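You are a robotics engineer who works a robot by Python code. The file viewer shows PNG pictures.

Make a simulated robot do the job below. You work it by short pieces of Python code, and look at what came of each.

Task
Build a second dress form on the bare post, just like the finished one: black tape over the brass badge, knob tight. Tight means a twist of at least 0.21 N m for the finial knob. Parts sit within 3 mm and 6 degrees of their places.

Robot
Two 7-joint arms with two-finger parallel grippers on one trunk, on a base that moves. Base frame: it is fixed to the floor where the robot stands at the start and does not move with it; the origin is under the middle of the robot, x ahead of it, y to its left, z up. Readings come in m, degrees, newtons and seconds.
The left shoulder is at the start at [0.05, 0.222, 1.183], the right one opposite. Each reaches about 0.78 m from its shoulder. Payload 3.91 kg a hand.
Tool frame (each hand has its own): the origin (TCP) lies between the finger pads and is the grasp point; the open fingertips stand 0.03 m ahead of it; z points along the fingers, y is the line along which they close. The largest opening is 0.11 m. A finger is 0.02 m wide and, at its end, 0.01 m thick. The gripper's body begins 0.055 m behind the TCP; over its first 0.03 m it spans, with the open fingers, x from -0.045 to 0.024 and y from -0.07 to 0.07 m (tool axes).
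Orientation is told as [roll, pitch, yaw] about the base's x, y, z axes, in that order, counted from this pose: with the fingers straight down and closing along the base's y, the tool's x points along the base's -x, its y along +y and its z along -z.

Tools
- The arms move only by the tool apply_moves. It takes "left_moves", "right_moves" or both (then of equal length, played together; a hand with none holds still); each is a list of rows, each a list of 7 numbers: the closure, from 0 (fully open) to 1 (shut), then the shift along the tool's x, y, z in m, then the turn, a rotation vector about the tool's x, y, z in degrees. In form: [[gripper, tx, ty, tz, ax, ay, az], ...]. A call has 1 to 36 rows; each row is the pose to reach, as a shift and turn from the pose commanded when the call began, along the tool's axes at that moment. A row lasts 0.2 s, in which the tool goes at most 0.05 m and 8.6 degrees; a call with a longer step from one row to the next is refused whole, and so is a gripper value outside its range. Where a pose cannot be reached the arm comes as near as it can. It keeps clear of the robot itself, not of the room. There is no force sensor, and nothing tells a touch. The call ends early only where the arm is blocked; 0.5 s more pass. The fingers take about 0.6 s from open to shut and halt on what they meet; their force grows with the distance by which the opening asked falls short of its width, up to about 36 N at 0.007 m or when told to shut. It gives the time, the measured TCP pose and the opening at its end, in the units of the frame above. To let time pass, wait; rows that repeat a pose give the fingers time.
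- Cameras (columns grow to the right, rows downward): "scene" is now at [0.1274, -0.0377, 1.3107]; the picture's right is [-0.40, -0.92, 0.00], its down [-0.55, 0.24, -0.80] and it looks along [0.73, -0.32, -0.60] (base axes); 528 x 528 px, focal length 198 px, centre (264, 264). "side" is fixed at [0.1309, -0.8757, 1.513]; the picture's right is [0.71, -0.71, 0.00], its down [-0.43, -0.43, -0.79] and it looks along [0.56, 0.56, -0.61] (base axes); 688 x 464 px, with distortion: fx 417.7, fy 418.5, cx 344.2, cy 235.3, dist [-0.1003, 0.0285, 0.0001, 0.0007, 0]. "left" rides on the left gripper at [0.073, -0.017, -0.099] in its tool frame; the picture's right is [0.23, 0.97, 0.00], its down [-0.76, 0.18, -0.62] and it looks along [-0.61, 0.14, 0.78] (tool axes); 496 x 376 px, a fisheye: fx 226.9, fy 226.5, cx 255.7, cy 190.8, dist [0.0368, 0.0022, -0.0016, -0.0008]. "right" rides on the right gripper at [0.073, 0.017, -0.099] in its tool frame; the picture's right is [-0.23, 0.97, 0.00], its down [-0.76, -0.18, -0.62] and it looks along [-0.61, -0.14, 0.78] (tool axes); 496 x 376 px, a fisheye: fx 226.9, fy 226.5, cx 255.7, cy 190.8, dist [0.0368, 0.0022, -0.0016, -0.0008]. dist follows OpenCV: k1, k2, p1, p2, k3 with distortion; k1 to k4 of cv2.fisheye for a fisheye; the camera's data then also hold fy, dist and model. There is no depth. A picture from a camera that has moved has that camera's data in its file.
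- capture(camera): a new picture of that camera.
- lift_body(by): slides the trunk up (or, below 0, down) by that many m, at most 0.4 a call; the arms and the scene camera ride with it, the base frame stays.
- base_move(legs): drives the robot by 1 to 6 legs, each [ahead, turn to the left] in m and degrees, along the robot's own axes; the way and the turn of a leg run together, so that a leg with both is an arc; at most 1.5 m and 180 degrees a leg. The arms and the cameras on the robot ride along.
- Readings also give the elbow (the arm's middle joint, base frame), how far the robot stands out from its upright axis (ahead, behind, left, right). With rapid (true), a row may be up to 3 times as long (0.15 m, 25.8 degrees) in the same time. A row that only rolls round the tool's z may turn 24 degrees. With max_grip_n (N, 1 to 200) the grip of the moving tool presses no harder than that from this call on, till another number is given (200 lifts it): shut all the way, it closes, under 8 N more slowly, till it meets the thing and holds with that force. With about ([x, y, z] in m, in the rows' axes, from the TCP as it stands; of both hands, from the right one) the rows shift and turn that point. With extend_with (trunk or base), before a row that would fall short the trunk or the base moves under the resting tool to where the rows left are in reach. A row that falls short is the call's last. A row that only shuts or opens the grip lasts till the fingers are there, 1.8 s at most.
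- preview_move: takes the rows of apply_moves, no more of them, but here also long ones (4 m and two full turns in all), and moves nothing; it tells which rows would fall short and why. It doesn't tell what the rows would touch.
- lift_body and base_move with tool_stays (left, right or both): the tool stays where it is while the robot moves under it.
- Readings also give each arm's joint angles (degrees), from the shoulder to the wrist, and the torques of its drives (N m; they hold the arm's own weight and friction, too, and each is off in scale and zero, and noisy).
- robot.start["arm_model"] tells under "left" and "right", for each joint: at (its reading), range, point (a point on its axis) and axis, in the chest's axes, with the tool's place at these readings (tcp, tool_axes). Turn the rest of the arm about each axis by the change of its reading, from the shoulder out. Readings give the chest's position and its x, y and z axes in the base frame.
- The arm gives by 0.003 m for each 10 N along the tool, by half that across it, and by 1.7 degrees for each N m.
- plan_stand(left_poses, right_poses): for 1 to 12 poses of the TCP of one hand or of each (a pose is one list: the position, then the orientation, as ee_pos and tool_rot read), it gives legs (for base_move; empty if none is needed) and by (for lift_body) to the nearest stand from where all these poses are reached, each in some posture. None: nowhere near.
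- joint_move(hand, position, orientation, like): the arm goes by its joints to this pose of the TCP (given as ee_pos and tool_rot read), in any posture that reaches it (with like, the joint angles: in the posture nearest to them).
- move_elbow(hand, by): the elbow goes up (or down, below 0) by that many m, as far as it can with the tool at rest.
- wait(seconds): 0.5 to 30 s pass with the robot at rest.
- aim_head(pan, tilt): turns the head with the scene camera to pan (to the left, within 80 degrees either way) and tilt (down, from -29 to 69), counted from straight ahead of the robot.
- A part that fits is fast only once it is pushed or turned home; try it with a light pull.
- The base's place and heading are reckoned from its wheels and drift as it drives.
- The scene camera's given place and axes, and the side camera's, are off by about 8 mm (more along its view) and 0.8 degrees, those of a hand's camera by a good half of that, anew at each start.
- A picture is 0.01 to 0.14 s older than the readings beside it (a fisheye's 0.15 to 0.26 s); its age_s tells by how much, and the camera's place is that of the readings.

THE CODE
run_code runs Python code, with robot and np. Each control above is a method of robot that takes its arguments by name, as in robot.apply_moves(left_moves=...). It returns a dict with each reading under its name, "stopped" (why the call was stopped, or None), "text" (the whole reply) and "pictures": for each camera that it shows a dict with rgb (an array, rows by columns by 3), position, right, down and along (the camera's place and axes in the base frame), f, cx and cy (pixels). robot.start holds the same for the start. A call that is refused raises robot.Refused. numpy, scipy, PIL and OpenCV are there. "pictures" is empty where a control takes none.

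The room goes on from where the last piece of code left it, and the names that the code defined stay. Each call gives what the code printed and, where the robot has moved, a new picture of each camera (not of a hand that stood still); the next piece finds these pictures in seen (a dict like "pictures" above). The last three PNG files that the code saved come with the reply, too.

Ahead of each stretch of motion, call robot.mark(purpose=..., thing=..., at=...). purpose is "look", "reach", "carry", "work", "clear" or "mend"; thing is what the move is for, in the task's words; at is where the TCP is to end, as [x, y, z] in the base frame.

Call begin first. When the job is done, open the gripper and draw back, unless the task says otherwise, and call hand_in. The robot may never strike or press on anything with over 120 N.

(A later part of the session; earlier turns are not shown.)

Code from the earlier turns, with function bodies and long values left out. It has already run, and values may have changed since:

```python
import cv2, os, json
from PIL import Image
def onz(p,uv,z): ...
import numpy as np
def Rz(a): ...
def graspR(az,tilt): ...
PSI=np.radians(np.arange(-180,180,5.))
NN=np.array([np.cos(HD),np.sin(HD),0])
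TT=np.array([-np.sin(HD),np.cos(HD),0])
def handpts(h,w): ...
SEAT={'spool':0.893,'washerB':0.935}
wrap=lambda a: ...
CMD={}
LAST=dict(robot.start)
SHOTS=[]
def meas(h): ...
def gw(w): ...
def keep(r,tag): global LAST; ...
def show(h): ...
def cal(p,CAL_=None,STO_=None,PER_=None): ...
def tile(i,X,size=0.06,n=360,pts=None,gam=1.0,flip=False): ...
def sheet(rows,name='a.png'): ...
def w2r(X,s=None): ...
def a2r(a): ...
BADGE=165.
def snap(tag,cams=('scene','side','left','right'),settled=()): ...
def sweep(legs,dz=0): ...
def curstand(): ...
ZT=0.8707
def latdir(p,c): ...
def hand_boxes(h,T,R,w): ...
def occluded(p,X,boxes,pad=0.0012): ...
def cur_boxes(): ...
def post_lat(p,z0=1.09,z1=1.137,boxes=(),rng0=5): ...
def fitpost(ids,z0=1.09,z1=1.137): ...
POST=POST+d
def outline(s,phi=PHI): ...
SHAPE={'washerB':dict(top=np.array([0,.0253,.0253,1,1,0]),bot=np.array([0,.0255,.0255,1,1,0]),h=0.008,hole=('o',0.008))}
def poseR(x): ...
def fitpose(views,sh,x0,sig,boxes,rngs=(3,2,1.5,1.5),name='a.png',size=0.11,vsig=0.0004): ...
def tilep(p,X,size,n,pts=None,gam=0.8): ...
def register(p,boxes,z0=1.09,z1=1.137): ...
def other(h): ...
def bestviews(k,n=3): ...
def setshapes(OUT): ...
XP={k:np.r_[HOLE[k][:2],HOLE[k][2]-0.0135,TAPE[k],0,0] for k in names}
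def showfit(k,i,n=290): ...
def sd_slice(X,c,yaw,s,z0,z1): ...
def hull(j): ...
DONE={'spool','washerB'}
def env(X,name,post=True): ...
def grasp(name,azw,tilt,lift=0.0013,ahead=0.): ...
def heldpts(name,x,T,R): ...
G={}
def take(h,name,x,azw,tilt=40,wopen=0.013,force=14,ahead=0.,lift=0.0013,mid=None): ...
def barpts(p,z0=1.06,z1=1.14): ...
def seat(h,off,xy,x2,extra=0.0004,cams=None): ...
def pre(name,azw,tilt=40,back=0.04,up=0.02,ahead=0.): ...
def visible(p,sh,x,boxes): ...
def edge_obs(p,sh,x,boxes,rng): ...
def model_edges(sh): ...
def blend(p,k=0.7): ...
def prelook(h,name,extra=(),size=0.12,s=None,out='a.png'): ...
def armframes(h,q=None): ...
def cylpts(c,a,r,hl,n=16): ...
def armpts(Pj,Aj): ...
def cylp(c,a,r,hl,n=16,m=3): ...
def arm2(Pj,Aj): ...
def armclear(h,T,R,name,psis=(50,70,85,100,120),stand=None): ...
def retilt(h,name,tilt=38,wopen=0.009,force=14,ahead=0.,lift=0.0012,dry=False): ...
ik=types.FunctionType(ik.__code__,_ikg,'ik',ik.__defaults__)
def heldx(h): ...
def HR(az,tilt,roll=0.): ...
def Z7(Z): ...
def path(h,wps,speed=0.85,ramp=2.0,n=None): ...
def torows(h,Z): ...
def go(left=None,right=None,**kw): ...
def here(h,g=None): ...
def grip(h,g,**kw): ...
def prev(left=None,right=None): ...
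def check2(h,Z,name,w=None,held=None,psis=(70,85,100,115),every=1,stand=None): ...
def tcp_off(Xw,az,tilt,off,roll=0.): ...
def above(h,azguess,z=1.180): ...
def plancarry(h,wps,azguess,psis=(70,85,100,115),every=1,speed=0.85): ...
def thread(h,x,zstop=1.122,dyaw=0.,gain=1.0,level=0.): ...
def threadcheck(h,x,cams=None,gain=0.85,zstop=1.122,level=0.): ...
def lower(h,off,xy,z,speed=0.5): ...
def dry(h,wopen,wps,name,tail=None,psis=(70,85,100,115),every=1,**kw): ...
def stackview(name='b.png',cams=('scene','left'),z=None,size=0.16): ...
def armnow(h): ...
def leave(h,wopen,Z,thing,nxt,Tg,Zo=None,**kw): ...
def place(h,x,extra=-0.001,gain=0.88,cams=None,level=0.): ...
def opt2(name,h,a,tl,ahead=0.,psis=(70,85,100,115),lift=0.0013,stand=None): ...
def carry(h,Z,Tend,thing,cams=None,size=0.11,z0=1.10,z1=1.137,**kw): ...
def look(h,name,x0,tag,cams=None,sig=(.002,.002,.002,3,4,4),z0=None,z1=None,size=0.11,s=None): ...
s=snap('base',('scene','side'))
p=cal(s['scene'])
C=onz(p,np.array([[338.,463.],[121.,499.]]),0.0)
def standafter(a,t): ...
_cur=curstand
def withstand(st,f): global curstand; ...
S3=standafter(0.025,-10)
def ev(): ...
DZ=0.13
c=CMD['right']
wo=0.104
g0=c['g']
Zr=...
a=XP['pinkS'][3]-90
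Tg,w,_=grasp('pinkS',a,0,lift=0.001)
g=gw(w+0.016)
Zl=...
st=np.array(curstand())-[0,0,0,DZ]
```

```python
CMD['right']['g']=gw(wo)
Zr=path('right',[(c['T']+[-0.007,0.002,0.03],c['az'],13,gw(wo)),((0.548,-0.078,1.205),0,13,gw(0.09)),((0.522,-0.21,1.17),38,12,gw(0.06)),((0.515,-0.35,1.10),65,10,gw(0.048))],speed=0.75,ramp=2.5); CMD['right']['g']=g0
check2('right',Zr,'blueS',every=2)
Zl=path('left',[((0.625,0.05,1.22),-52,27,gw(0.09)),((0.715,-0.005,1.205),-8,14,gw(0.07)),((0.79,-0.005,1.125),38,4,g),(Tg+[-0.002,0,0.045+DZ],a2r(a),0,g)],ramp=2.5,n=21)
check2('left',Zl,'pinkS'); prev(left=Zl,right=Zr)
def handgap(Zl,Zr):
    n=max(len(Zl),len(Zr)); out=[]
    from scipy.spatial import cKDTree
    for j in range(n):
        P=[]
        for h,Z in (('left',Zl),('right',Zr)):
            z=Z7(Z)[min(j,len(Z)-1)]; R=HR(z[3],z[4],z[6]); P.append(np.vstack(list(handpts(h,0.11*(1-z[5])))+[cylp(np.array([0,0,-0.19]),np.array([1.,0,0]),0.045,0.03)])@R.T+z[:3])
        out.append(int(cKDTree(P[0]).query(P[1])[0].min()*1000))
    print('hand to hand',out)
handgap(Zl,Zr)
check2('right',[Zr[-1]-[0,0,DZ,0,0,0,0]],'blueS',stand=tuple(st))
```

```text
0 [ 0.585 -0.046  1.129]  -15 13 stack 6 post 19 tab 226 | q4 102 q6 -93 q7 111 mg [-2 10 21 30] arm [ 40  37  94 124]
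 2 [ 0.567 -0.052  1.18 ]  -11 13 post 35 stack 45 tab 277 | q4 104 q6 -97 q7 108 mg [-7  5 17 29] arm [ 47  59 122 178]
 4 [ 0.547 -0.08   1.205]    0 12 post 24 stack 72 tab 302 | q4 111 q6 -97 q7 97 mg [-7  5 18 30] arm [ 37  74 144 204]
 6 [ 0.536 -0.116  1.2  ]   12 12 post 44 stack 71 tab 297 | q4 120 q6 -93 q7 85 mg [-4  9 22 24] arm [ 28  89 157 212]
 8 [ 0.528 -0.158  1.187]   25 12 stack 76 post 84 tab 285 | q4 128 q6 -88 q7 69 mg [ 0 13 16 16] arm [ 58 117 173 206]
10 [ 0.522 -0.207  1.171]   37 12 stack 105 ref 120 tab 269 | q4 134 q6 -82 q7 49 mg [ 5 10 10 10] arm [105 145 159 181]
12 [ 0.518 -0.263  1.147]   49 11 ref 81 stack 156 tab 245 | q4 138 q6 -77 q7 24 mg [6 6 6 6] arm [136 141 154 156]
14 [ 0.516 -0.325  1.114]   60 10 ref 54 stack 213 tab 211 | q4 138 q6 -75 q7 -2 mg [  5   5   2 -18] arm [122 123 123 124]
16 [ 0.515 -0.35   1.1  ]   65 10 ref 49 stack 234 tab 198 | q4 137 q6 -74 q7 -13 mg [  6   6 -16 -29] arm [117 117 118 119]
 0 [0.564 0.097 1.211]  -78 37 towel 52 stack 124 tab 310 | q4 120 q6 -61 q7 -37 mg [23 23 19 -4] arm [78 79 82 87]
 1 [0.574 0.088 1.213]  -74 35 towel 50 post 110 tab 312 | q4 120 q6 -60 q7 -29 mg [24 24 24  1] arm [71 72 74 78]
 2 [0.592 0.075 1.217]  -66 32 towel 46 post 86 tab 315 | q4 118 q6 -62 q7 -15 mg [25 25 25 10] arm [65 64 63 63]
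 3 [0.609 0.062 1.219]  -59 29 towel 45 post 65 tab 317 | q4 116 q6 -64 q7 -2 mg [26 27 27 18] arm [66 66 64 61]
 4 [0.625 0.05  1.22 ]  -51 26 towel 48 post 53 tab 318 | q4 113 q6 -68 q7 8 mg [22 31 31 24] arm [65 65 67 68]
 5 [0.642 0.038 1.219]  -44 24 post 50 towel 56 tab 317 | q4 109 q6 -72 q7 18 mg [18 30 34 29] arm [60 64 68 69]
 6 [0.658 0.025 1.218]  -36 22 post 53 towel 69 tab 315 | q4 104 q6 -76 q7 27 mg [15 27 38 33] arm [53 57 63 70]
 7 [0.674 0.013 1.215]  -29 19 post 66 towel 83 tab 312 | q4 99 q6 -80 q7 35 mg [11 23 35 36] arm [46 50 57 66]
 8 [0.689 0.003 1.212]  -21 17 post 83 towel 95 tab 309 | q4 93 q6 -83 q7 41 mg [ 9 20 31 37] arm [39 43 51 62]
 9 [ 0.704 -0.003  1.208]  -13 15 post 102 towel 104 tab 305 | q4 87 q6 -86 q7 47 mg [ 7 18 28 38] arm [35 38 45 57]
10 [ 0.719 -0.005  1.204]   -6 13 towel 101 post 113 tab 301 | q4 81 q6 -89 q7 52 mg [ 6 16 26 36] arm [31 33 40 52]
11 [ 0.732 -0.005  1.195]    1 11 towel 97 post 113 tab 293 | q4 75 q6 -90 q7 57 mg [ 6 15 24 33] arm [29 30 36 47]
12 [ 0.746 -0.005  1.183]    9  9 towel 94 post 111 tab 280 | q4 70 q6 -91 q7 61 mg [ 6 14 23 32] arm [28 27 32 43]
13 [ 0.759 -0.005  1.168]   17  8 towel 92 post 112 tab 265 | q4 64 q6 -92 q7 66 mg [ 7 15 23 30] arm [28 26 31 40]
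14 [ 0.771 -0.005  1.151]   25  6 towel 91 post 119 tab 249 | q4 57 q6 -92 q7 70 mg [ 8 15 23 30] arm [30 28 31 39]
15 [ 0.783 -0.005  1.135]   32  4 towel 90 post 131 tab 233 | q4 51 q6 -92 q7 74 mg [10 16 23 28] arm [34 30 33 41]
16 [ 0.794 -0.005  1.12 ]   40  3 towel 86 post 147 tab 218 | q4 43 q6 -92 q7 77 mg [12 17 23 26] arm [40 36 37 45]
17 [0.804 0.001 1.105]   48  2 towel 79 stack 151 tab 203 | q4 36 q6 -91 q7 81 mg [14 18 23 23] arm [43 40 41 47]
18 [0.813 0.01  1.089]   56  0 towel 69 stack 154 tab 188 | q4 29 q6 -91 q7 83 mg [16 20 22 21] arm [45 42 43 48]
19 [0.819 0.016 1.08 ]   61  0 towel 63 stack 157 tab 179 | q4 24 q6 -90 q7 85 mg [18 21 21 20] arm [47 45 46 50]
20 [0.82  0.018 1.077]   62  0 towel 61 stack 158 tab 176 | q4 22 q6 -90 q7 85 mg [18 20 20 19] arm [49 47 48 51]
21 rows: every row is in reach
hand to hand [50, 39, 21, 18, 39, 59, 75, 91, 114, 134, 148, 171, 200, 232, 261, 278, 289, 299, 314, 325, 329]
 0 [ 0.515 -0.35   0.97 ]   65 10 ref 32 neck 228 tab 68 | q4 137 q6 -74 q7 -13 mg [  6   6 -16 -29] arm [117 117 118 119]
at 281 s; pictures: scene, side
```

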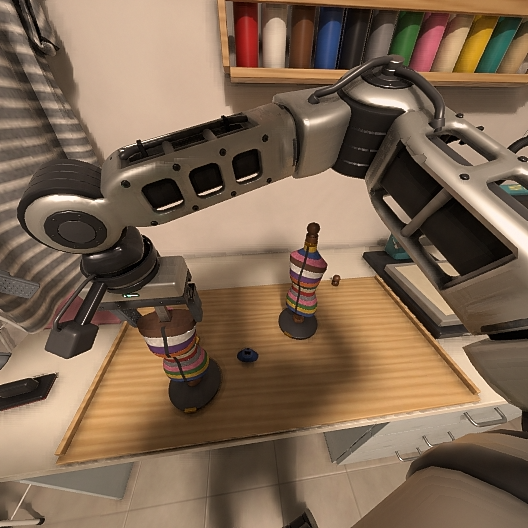

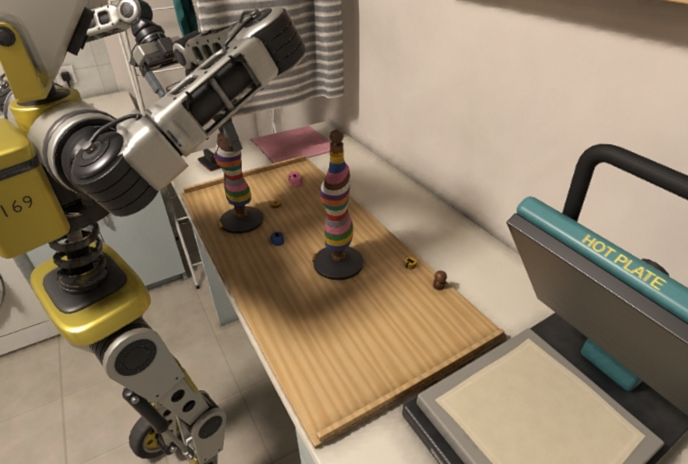

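```python
CMD['right']['g']=gw(wo)
Zr=path('right',[(c['T']+[-0.007,0.002,0.03],c['az'],13,gw(wo)),((0.546,-0.078,1.207),0,13,gw(0.09)),((0.52,-0.21,1.17),38,12,gw(0.06)),((0.505,-0.355,1.10),65,10,gw(0.048))],speed=0.75,ramp=2.5); CMD['right']['g']=g0
Zl2=np.vstack([[here('left')]*4,Zl]); handgap(Zl2,Zr)
robot.mark(purpose='clear',thing='brown slice',at=list(Zr[-1][:3])); grip('right',gw(wo))
robot.mark(purpose='reach',thing='pink shoulder slice',at=list(Tg))
go(left=Zl2,right=Zr)
z_before=LAST['chest position'][2]
r=robot.lift_body(by=-DZ); keep(r,''); print(r['text'][:600])
for h in CMD: CMD[h]['T']=CMD[h]['T']-[0,0,DZ]; show(h)
print(z_before,LAST['chest position'],LAST['chest axes'])
x,s=prelook('left','pinkS',size=0.13); print(x,XP['pinkS']); armnow('left')
```

```text
hand to hand [52, 59, 69, 76, 84, 89, 91, 108, 126, 145, 171, 193, 222, 257, 287, 299, 299, 294, 291, 292, 299, 309, 324, 335, 339]
right at [ 0.5858 -0.0448  1.1221] az,tilt [-15.2  13. ] err mm [-0.8  1.7  0.2] rot [ 0.09 -0.03  0.1 ] w 0.1037 q [115.0, 7.3, -101.6, 102.8, 100.5, -81.6, 110.1] elbow [0.5382, -0.3173, 1.3588] chest [0.2093, -0.0883, 1.2397]
left at [0.8192 0.0195 1.0763] az,tilt [62.7 -0.2] err mm [-1.1  1.1 -0.4] rot [-0.22  0.    0.03] w 0.056 q [98.6, -3.4, -120.2, 24.0, 121.8, -86.0, 84.6] elbow [0.5465, 0.1103, 1.2758] chest [0.2089, -0.0878, 1.2423]
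right at [ 0.5029 -0.3546  1.0994] az,tilt [64.8 10.2] err mm [-2.1  0.4 -0.6] rot [ 0.35  0.27 -0.23] w 0.0478 q [99.6, 88.3, -88.1, 139.6, 101.1, -87.2, -10.7] elbow [0.3046, -0.6052, 1.2467] chest [0.2089, -0.0878, 1.2423]
t: 288.8
left_ee_pos: [0.8195, 0.0182, 0.9496]
left_tool_rot: [-0.1, 0.1, 62.6]
left_gripper_width: 0.056
left_joint angles: [98.9, -4.1, -122.6, 23.2, 124.3, -85.8, 83.9]
left_joint torques: [16.24, 1.9, 1.62, -2.97, -0.01, 0.17, 0.04]
left_elbow: [0.5483, 0.1076, 1.1497]
right_ee_pos: [0.504, -0.3543, 0.9692]
right_tool_rot: [0.3, -10.2, 64.7]
right_gripper_width: 0.0478
right_joint angles: [98.9, 88.2, -87.5, 139.6, 101.0, -87.2, -10.7]
right_joint torques: [3.57, -0.52, 2.98, -0.51, 0.04, 0.34, -0.08]
right_elbow: [0.3094, -0.6046, 1.1208]
trunk travel left (down, up): [-0.352, 0.13]
robot
left at [0.8195 0.0182 0.9496] az,tilt [62.6 -0.1] err mm [-0.8 -0.2  2.9] rot [-0.13 -0.04 -0.07] w 0.056 q [98.9, -4.1, -122.6, 23.2, 124.3, -85.8, 83.9] elbow [0.5483, 0.1076, 1.1497] chest [0.2086, -0.0884, 1.1123]
right at [ 0.504  -0.3543  0.9692] az,tilt [64.8 10.2] err mm [-1.   0.7 -0.8] rot [ 0.31  0.18 -0.25] w 0.0478 q [98.9, 88.2, -87.5, 139.6, 101.0, -87.2, -10.7] elbow [0.3094, -0.6046, 1.1208] chest [0.2086, -0.0884, 1.1123]
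1.2423 [0.2086, -0.0884, 1.1123] [[0.9993, 0.037, 0.0], [-0.037, 0.9993, 0.0], [0.0, 0.0, 1.0]]
left #208 TCP by camera data - cmd mm [-0.3 -1.5  3.7] [-0.07 -0.03 -0.  ]
fit-x0: mm [-0.6  1.  -0.2] deg [-0.3  0.   0. ] sd [0.7 0.7 0.3] [0.3 0.2 0.2] [(208, 119, 0.22)]
[  0.8191   0.019    0.8704 152.3501   0.0029   0.0173] [  0.8197   0.0179   0.8706 152.6258   0.       0.    ]
{'wrist': {'post': 192, 'ref': 326}, 'fore': {'post': 101, 'ref': 329}, 'elbow': {'post': 94, 'ref': 380}, 'upper': {'post': 122, 'ref': 398}}
at 289 s; pictures: scene, right, left, side, a.png
```

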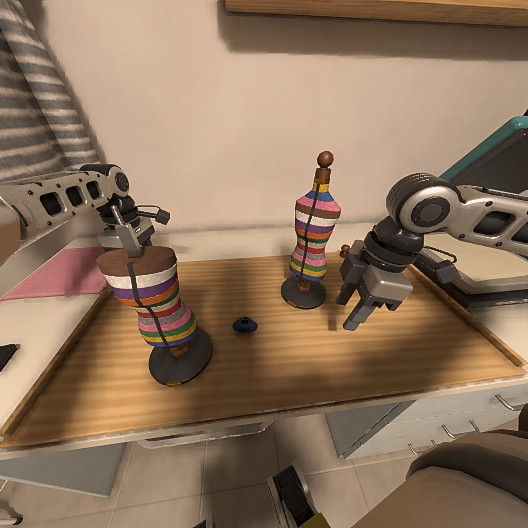

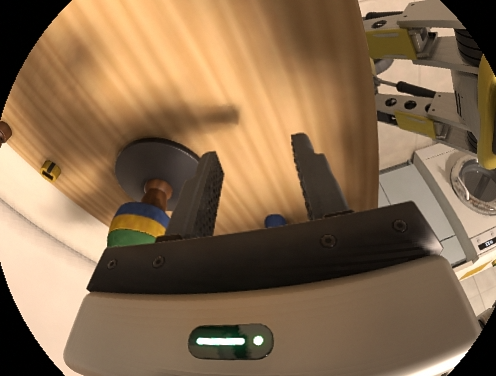

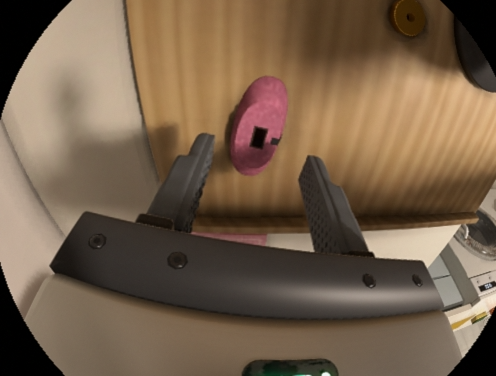

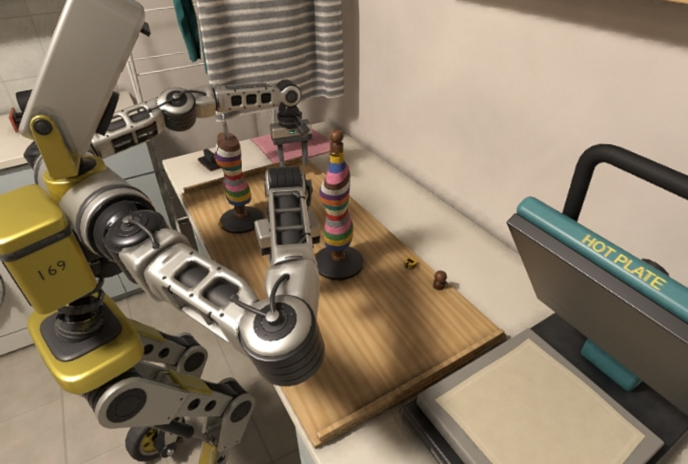

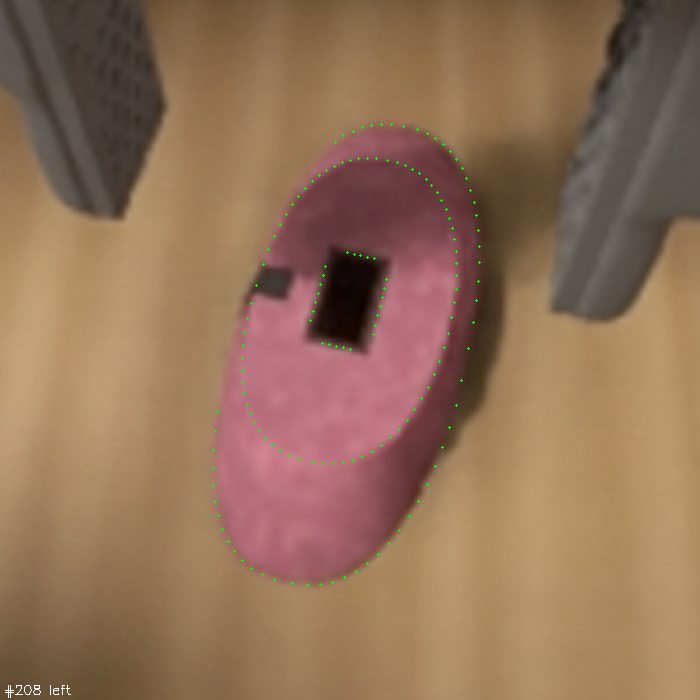

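```python
def take(h,name,x,azw,tilt=40,wopen=0.013,force=14,ahead=0.,lift=0.0013,mid=None,trim=False):
    XP[name]=np.r_[XP[name][:2]+0.6*(x[:2]-XP[name][:2]),XP[name][2],XP[name][3]+0.6*wrap(x[3]-XP[name][3]),0,0]
    T,w,_=grasp(name,azw,tilt,lift,ahead); az=CMD[h]['az']+wrap(a2r(azw)-CMD[h]['az']); R=graspR(az,tilt); g=gw(min(0.11,w+wopen))
    Z=path(h,[(T-0.008*R[:,2]+[0,0,0.014] if mid is None else T+mid,az,tilt,g),(T,az,tilt,g)],speed=0.42)
    pv=robot.preview_move(**{h+'_moves':torows(h,Z)})['text']
    if 'every row' not in pv: print(pv); raise RuntimeError('reach')
    go(**{h:Z}); dz=meas(h)[0][2]-T[2]; base=T.copy()
    if trim and dz>0.002:
        go(**{h:[np.r_[T-[0,0,dz-0.0005],az,tilt,g]]}); base=CMD[h]['T']
    grip(h,1.0,max_grip_n=force); c=CMD[h]
    G[h]=dict(name=name,w=w,off=c['R'].T@(w2r(XP[name][:3])-c['T']),dyaw=XP[name][3]-c['az'],held=heldpts(name,XP[name],c['T'],c['R']),tilt=tilt)
    print('expected width',round(w,4))
take('left','pinkS',x,x[3]-90,tilt=0,wopen=0.013,force=14,lift=0.0003,mid=np.array([0,0,0.016]),trim=True)
c=CMD['left']; w0=LAST['left_gripper_width']
robot.mark(purpose='carry',thing='pink shoulder slice',at=list(above('left',75)[0]))
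go(left=path('left',[(c['T']+[-0.002,0,0.015],c['az'],0,1)],speed=0.5,ramp=1.5))
s=snap('pinkS lifted',('left',)); x0=heldx('left'); print(x0)
x=fitpose([blend(p) for p in s.values()],SHAPE['pinkS'],x0,(.002,.002,.003,3,6,6),cur_boxes(),rngs=(6,4,3,2,1.5),size=0.12)
```

```text
left at [0.8199 0.0196 0.9014] az,tilt [62.1 -0.2] err mm [-2.   0.7  0.4] rot [-0.22  0.   -0.29] w 0.0541 q [93.9, -4.4, -122.0, 22.3, 121.8, -81.9, 83.3] elbow [0.5458, 0.1077, 1.1205] chest [0.2087, -0.0884, 1.1122]
left at [0.8199 0.0195 0.9014] az,tilt [62.1 -0.2] err mm [-2.   0.6  0.4] rot [-0.22  0.   -0.29] w 0.039 q [93.9, -4.4, -122.0, 22.2, 121.8, -81.9, 83.2] elbow [0.5458, 0.1077, 1.1205] chest [0.2085, -0.0885, 1.1123]
expected width 0.0398
left at [0.819  0.0191 0.9162] az,tilt [62.1 -0.3] err mm [-0.9  0.2  0.2] rot [-0.31  0.05 -0.29] w 0.039 q [95.9, -3.4, -121.2, 24.6, 121.5, -82.8, 84.3] elbow [0.5486, 0.1101, 1.1323] chest [0.2087, -0.0884, 1.1122]
left #209 TCP by camera data - cmd mm [-0.1 -2.8  1.4] [-0.2  -0.06 -0.31]
[  0.8173   0.0186   0.8856 152.4604   0.       0.    ]
fit-x0: mm [ 0.7  1.2 -1.9] deg [-0.7  0.5 -0.2] sd [0.7 0.7 0.7] [0.2 0.5 0.5] [(209, 124, 0.25)]
at 293 s; pictures: scene, left, side, a.png
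```

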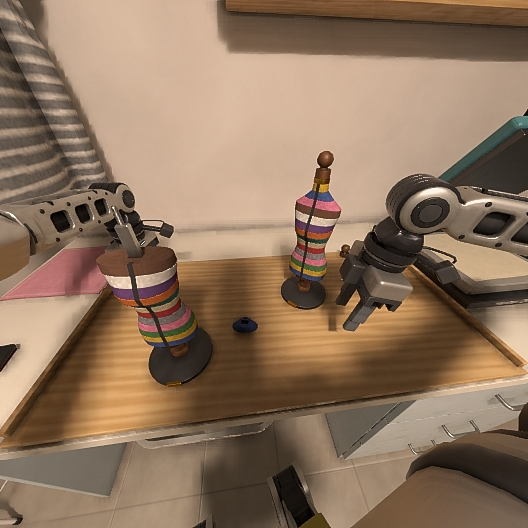

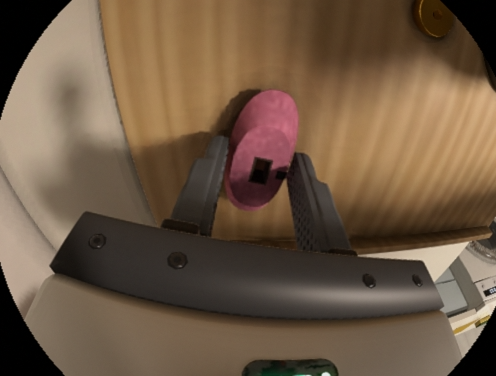

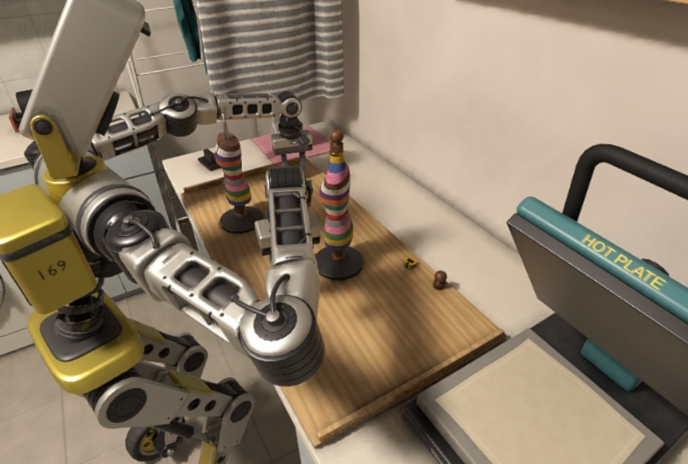

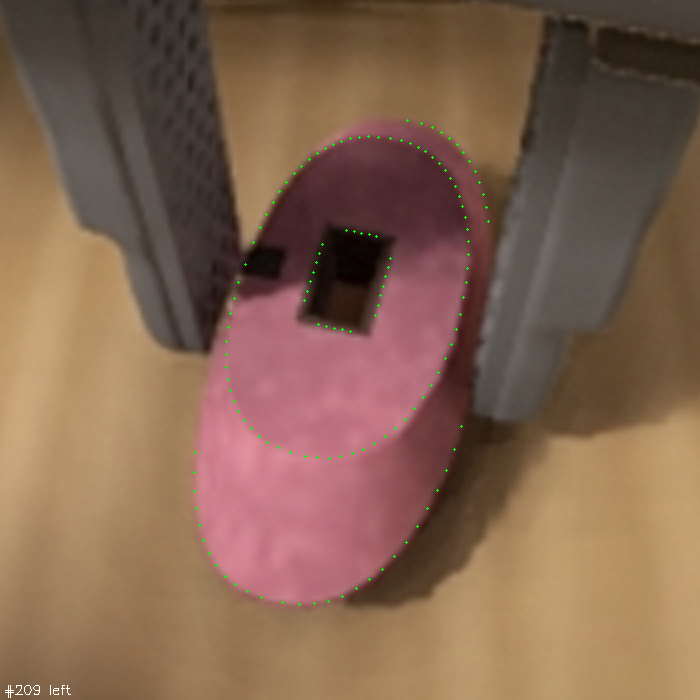

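```python
UP=0.125
r=robot.lift_body(by=UP); keep(r,''); print(r['stopped'],LAST['trunk travel left (down, up)'])
for h in CMD: CMD[h]['T']=CMD[h]['T']+[0,0,UP]; show(h)
c=CMD['left']
Z,Tend=plancarry('left',[((0.785,-0.012,1.125),66,0,1),((0.70,-0.04,1.208),71,0,1)],75,speed=0.75)
```

```text
None [-0.477, 0.005]
left at [0.8189 0.0176 1.0411] az,tilt [62.1 -0.2] err mm [-1.  -1.3  0.1] rot [-0.22  0.   -0.29] w 0.039 q [96.5, -3.7, -123.7, 24.5, 124.2, -82.5, 83.9] elbow [0.5436, 0.1109, 1.2559] chest [0.2077, -0.0887, 1.2351]
right at [ 0.5041 -0.3539  1.0926] az,tilt [64.8 10.2] err mm [-0.9  1.1 -2.4] rot [ 0.35  0.27 -0.23] w 0.0478 q [104.6, 88.1, -92.7, 139.5, 101.6, -87.4, -10.7] elbow [0.3076, -0.603, 1.244] chest [0.2077, -0.0887, 1.2351]
 0 [0.819 0.017 1.047]   62  0 towel 63 rim 151 tab 145 held:towel 78 | q4 23 q6 -88 q7 86 mg [20 21 21 20] arm [49 46 47 50]
 1 [0.814 0.01  1.064]   63  0 towel 71 stack 148 tab 162 held:towel 81 | q4 27 q6 -89 q7 89 mg [18 22 22 21] arm [47 44 45 49]
 2 [0.803 0.    1.091]   64  0 towel 84 stack 140 tab 190 held:towel 92 | q4 34 q6 -91 q7 95 mg [15 19 24 23] arm [45 41 43 48]
 3 [ 0.786 -0.011  1.123]   65  0 towel 100 stack 136 tab 221 held:towel 107 | q4 41 q6 -93 q7 101 mg [10 16 21 25] arm [43 40 42 49]
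 4 [ 0.767 -0.021  1.153]   67  0 towel 115 post 124 tab 252 held:towel 121 | q4 48 q6 -96 q7 108 mg [ 7 13 19 25] arm [44 41 44 52]
 5 [ 0.744 -0.03   1.182]   68  0 stack 113 post 117 tab 280 held:stack 118 | q4 54 q6 -98 q7 114 mg [ 3 10 17 23] arm [46 44 48 57]
 6 [ 0.716 -0.038  1.204]   70  0 post 96 stack 101 tab 303 held:post 103 | q4 62 q6 -99 q7 122 mg [ 0  7 15 22] arm [48 48 53 64]
 7 [ 0.679 -0.042  1.209]   71  0 post 61 stack 83 tab 308 held:post 69 | q4 73 q6 -99 q7 131 mg [-2  7 16 24] arm [50 51 59 73]
 8 [ 0.642 -0.045  1.21 ]   73  0 post 26 stack 75 tab 309 held:post 34 | q4 83 q6 -98 q7 140 mg [-4  7 16 25] arm [55 59 69 84]
 9 [ 0.611 -0.046  1.21 ]   74  0 post 14 stack 76 tab 309 held:post 15 | q4 91 q6 -98 q7 147 mg [-4  6 17 26] arm [60 66 78 96]
10 [ 0.592 -0.047  1.21 ]   74  0 post 18 stack 76 tab 309 held:post 17 | q4 96 q6 -97 q7 151 mg [-5  6 17 26] arm [ 63  71  85 103]
11 [ 0.586 -0.047  1.21 ]   74  0 post 21 stack 76 tab 309 held:post 21 | q4 97 q6 -97 q7 152 mg [-5  6 17 25] arm [ 64  72  87 106]
 0 [ 0.586 -0.047  1.16 ]   74  0 post 15 stack 26 tab 259 | q4 102 q6 -92 q7 154 mg [-1 11 18 22] arm [64 69 81 97]
 1 [ 0.586 -0.047  1.152]   74  0 post 15 stack 17 tab 250 | q4 102 q6 -91 q7 154 mg [ 0 12 17 22] arm [65 69 80 96]
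 2 [ 0.586 -0.047  1.143]   74  0 stack 8 post 15 tab 242 | q4 103 q6 -90 q7 154 mg [ 1 12 17 22] arm [65 69 79 94]
 3 [ 0.586 -0.047  1.134]   74  0 stack 0 post 15 tab 233 | q4 103 q6 -90 q7 155 mg [ 1 13 17 21] arm [66 68 78 93]
16 rows: every row is in reach
at 295 s; pictures: scene, right, left, side
```

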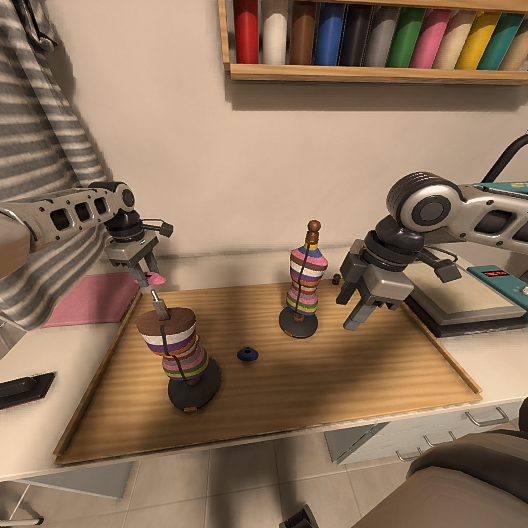

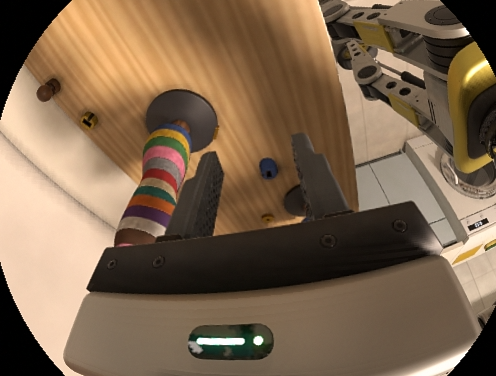

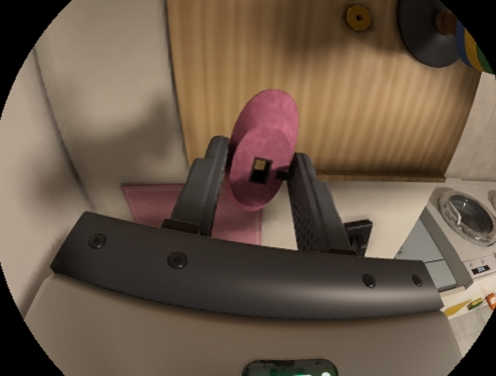

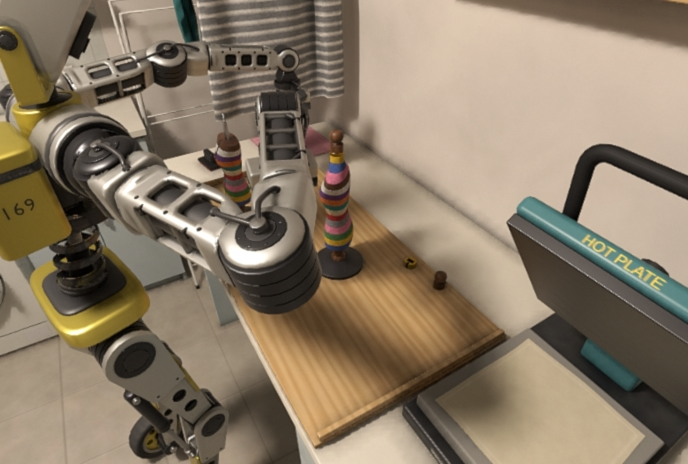

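```python
x=carry('left',Z,Tend,'pink shoulder slice',cams=('left','scene','side'),size=0.12,z0=1.112,z1=1.139); print(x,((x[:2]-POST)*1000).round(1))
```

```text
left at [ 0.586  -0.045   1.2118] az,tilt [75.  -0.3] err mm [0.4 1.6 1.4] rot [-0.32 -0.02  0.07] w 0.039 q [137.7, 16.1, -115.0, 98.1, 134.8, -78.3, 139.6] elbow [0.4515, 0.2098, 1.4454] chest [0.2077, -0.0883, 1.2362]
left #210 TCP by camera data - cmd mm [ 0.1 -0.9  2.6] [-0.28 -0.08 -0.02]
  #210 left not registered (np.float64(nan), array([-0.9999,  0.0111,  0.    ]), np.float64(nan))
  #211 scene post off by 0.1 mm (dir 106), width +1.0
  #212 side post off by -0.6 mm (dir 151), width -1.0
fit-x0: mm [ 0.9  1.6 -0.4] deg [-0.4 -0.2  1.2] sd [0.5 0.3 0.4] [0.3 0.5 0.6] [(210, 90, 0.33), (211, 70, 0.15), (212, 54, 0.28)]
[  0.5843  -0.0458   1.1796 164.5695  -0.2302   1.1949] [1.4 1.1]
at 297 s; pictures: scene, left, side, a.png
```

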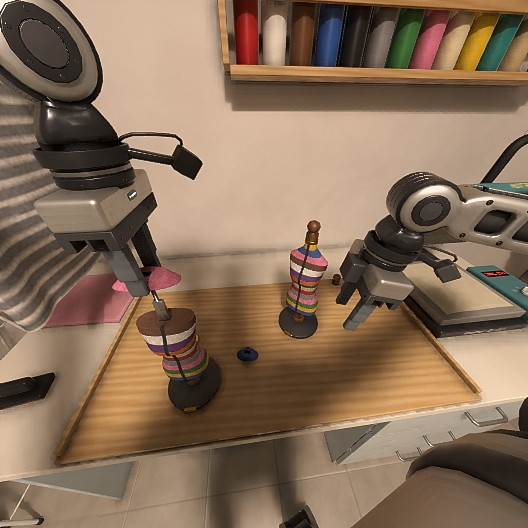

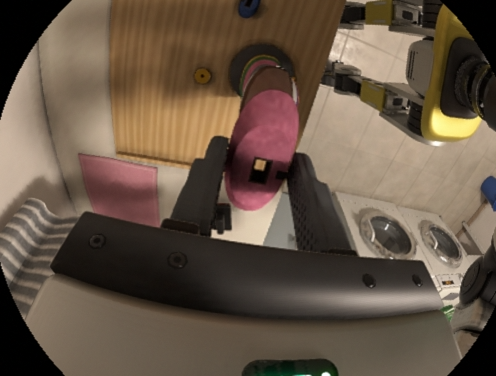

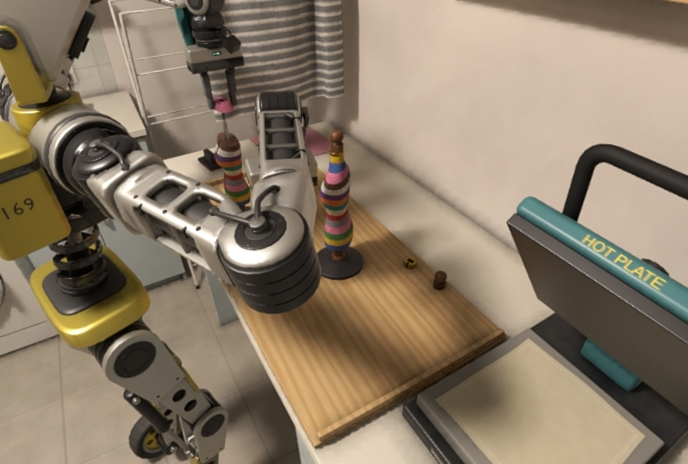

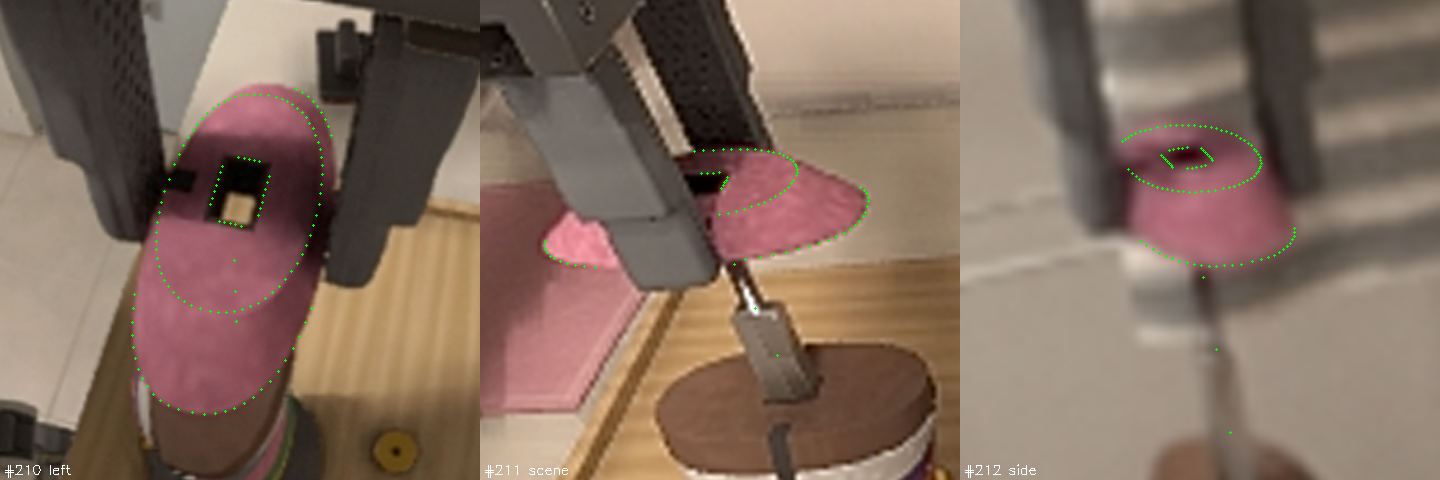

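```python
def onstud(h,x,gain=0.8,z=1.150,dyaw=0.):
    c=CMD[h]; off=c['R'].T@(w2r(x[:3])-c['T']); xy=x[:2]+gain*(POST-x[:2]); az=c['az']+dyaw
    go(**{h:path(h,[(tcp_off([*xy,1.169],az,c['tilt'],off,c['roll']),az,c['tilt'],1),(tcp_off([*xy,z],az,c['tilt'],off,c['roll']),az,c['tilt'],1)],speed=0.2,ramp=1.5)}); return off,xy
off,xy=onstud('left',x)
x2=look('left','pinkS',np.r_[POST,1.150,BADGE,0,0],'stud',cams=('left','scene','side'),size=0.06); print(x2,((x2[:2]-POST)*1000).round(1))
```

```text
left at [ 0.5832 -0.0478  1.1819] az,tilt [74.8 -0.3] err mm [-1.3 -0.4  1.1] rot [-0.32 -0.02 -0.13] w 0.039 q [135.3, 15.5, -116.3, 100.9, 132.2, -74.2, 141.6] elbow [0.4608, 0.2042, 1.4364] chest [0.2077, -0.0886, 1.2363]
left #213 TCP by camera data - cmd mm [ 0.  -2.5  1.8] [-0.28 -0.03 -0.07]
fit-x0: mm [ 0.1 -0.7 -0.7] deg [-0.7  0.4  1.4] sd [0.5 0.5 0.5] [0.3 0.4 0.6] [(213, 97, 0.29), (214, 70, 0.36), (215, 55, 0.17)]
[  0.583   -0.0476   1.1493 164.2976   0.3972   1.3621] [ 0.1 -0.7]
at 299 s; pictures: scene, left, side, a.png
```

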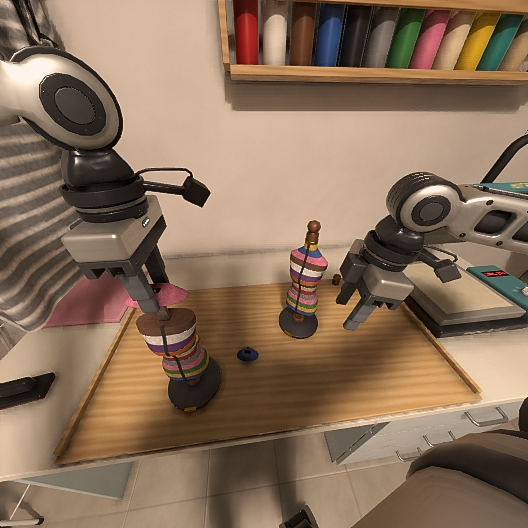

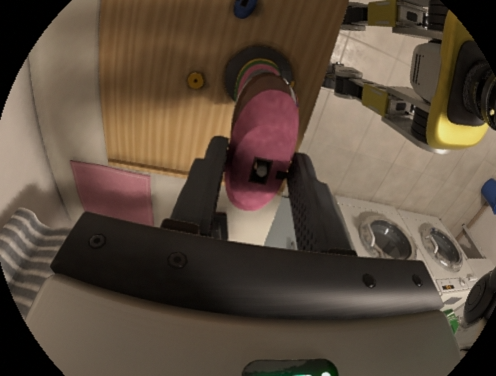

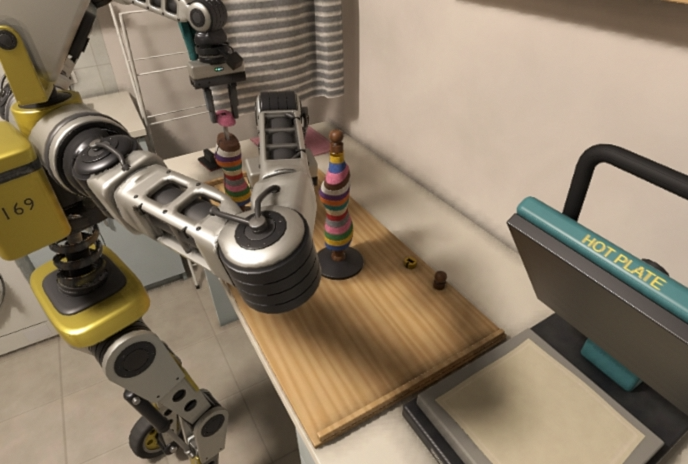

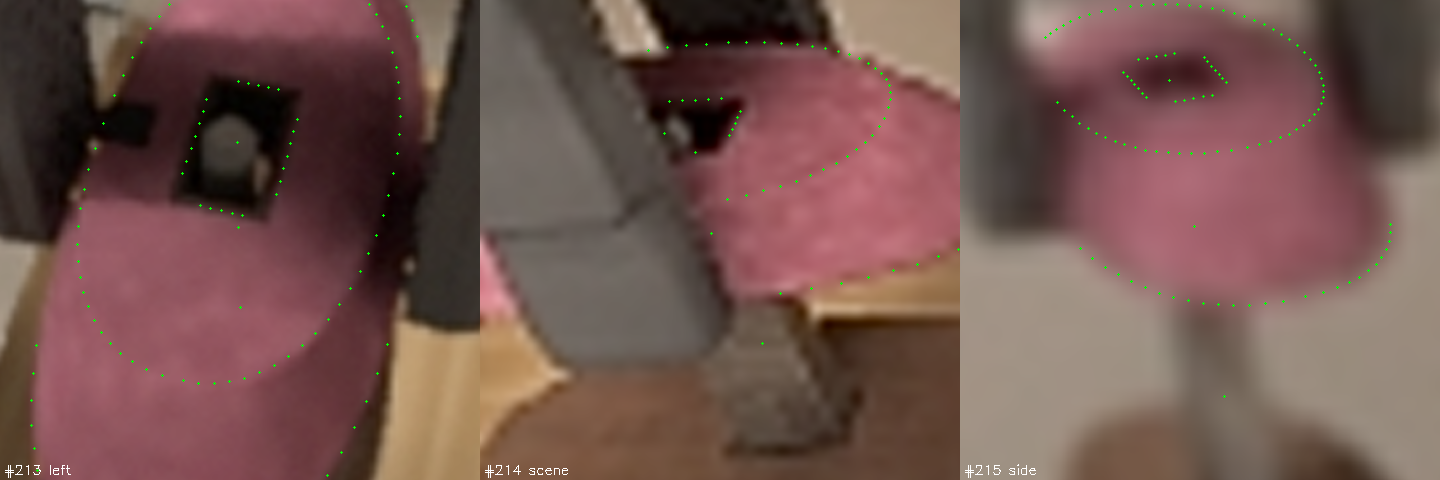

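```python
xy=xy+0.0008*np.array([np.cos(np.radians(165)),np.sin(np.radians(165))])
c=CMD['left']; az=c['az']+0.4
go(left=path('left',[(tcp_off([*xy,1.146],az,0,off),az,0,1),(tcp_off([*xy,SEAT['pinkS']],az,0,off),az,0,1)],speed=0.22,ramp=2))
x3=look('left','pinkS',np.r_[POST,SEAT['pinkS'],BADGE,0,0],'seat',cams=('left','scene','side'),size=0.12); print(x3,SEAT['pinkS'])
```

```text
left at [ 0.5828 -0.0465  1.1348] az,tilt [75.3 -0. ] err mm [-0.9  0.7  1.2] rot [-0.05 -0.19 -0.03] w 0.039 q [132.3, 14.3, -120.1, 104.7, 128.2, -67.3, 144.4] elbow [0.4722, 0.1995, 1.4231] chest [0.2086, -0.0874, 1.2336]
left #216 TCP by camera data - cmd mm [-0.4 -1.3  2.3] [ 0.07 -0.2  -0.21]
fit-x0: mm [-1.  -0.5  0.2] deg [-1.2 -0.1  1.5] sd [0.5 0.5 0.5] [0.3 0.6 0.7] [(216, 63, 0.26), (217, 72, 0.18), (218, 60, 0.15)]
[  0.582   -0.0474   1.103  163.7597  -0.0999   1.4601] 1.1028
at 301 s; pictures: scene, left, side, a.png
```

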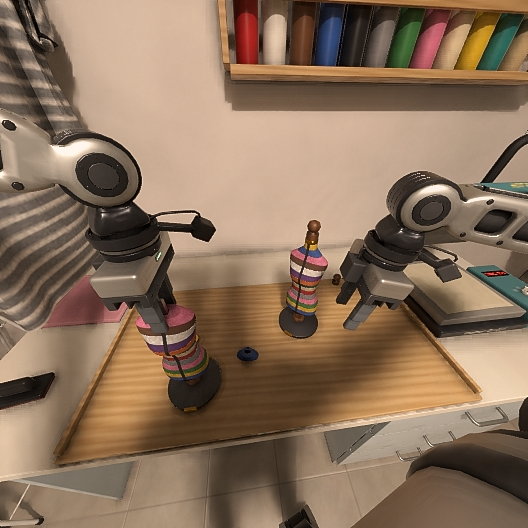

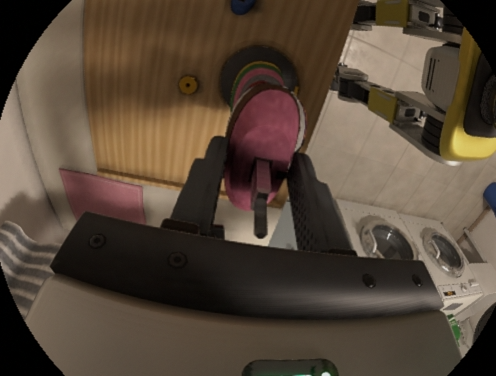

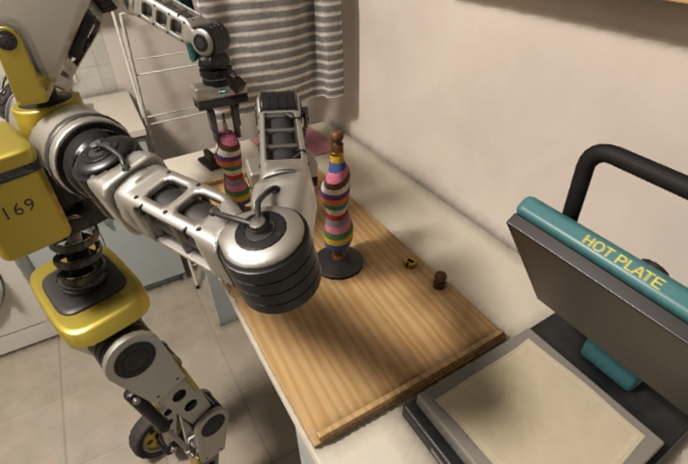

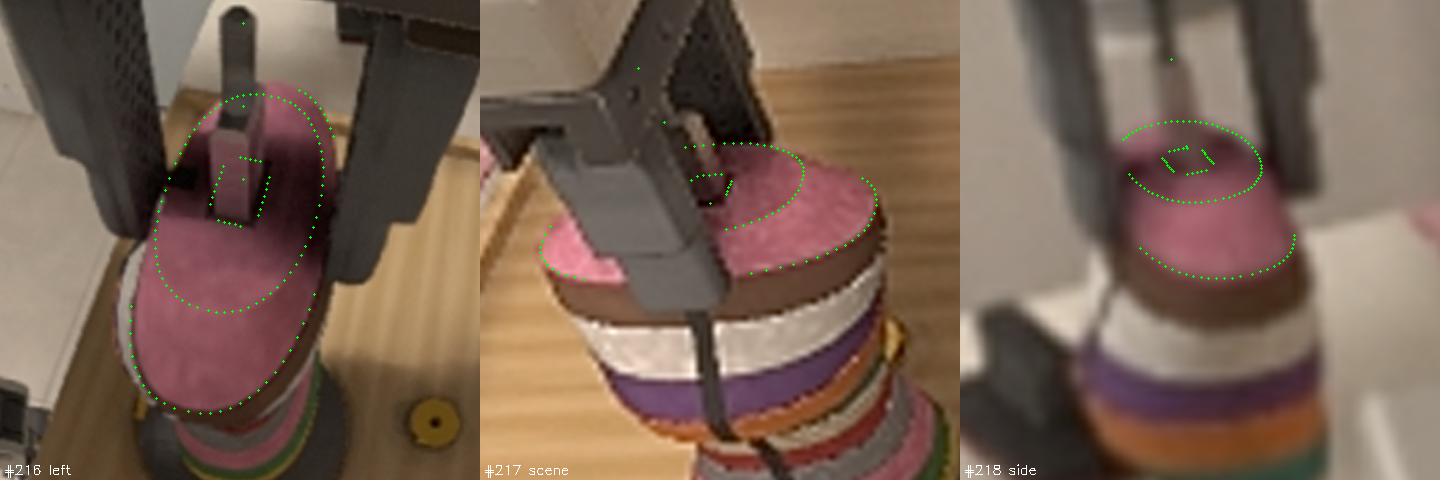

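```python
DONE.add('pinkS')
Tg,w,_=grasp('blueS',65,0,lift=0.0005)
for dz in (0,0.045,0.10):
    print('dz',dz); print(armclear('right',Tg+[0,0,dz],graspR(65,0),'blueS',(55,70,85,100,115,130)))
print('left'); print(armclear('left',Tg,graspR(65,0),'blueS',(100,115,130,140,150)))
def psinow(h):
    Q,el,mg=ik(h,*meas(h),curstand()); return np.degrees(PSI[np.argmin(np.linalg.norm(el-np.array(LAST[h+'_elbow']),axis=1))])
print('psi',psinow('left'),psinow('right'))
Wc=np.array([0.692,-0.052,ZT+0.004]); ids=[182,185,208,209,216,158]
sheet([[tile(i,Wc,0.05,460,gam=0.7) for i in ids[:3]],[tile(i,Wc,0.05,460,gam=0.7) for i in ids[3:]]],'a.png')
```

```text
dz 0
  psi55 mg12 fore/ref 39 q=[43, 28, -60, 106, 51, -102, -1]
  psi70 mg22 fore/ref 22 q=[55, 33, -76, 106, 61, -92, 6]
  psi85 mg33 fore/ref 8 q=[69, 34, -93, 106, 69, -81, 11]
  psi100 mg37 fore/ref 11 q=[83, 32, -109, 106, 77, -70, 14]
  psi115 mg22 fore/ref 20 q=[95, 26, -125, 106, 85, -58, 16]
  psi130 mg9 fore/ref 24 q=[105, 19, -138, 106, 94, -46, 16]
dz 0.045
  psi55 mg6 fore/ref 32 q=[47, 28, -58, 109, 56, -108, 2]
  psi70 mg17 fore/ref 17 q=[60, 33, -73, 109, 66, -97, 8]
  psi85 mg29 fore/ref 12 q=[74, 35, -90, 109, 75, -86, 12]
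  psi100 mg34 fore/ref 26 q=[89, 33, -107, 109, 83, -73, 15]
  psi115 mg24 fore/ref 24 q=[101, 28, -123, 109, 91, -61, 15]
  psi130 mg11 fore/ref 42 q=[111, 21, -136, 109, 100, -49, 14]
dz 0.1
  psi55 mg0 fore/ref 24 q=[53, 28, -55, 112, 63, -115, 5]
  psi70 mg12 fore/ref 18 q=[66, 33, -70, 112, 73, -103, 10]
  psi85 mg24 fore/ref 29 q=[80, 36, -87, 112, 82, -91, 13]
  psi100 mg31 fore/ref 27 q=[95, 35, -104, 112, 90, -78, 14]
  psi115 mg26 fore/ref 45 q=[108, 30, -120, 112, 98, -65, 13]
  psi130 mg13 fore/ref 70 q=[119, 23, -134, 112, 108, -53, 10]
left
  psi100 mg15 fore/stack -4 q=[82, -8, -109, 74, 87, -71, 147]
  psi115 mg11 fore/stack 0 q=[90, -12, -120, 74, 99, -62, 146]
  psi130 mg6 fore/stack 7 q=[98, -17, -130, 74, 113, -53, 143]
  psi140 mg2 fore/post 15 q=[102, -21, -137, 74, 123, -47, 139]
  psi150 mg-2 fore/post 15 q=[107, -25, -143, 74, 135, -43, 134]
psi 130.0 85.0
at 301 s; pictures: a.png
```

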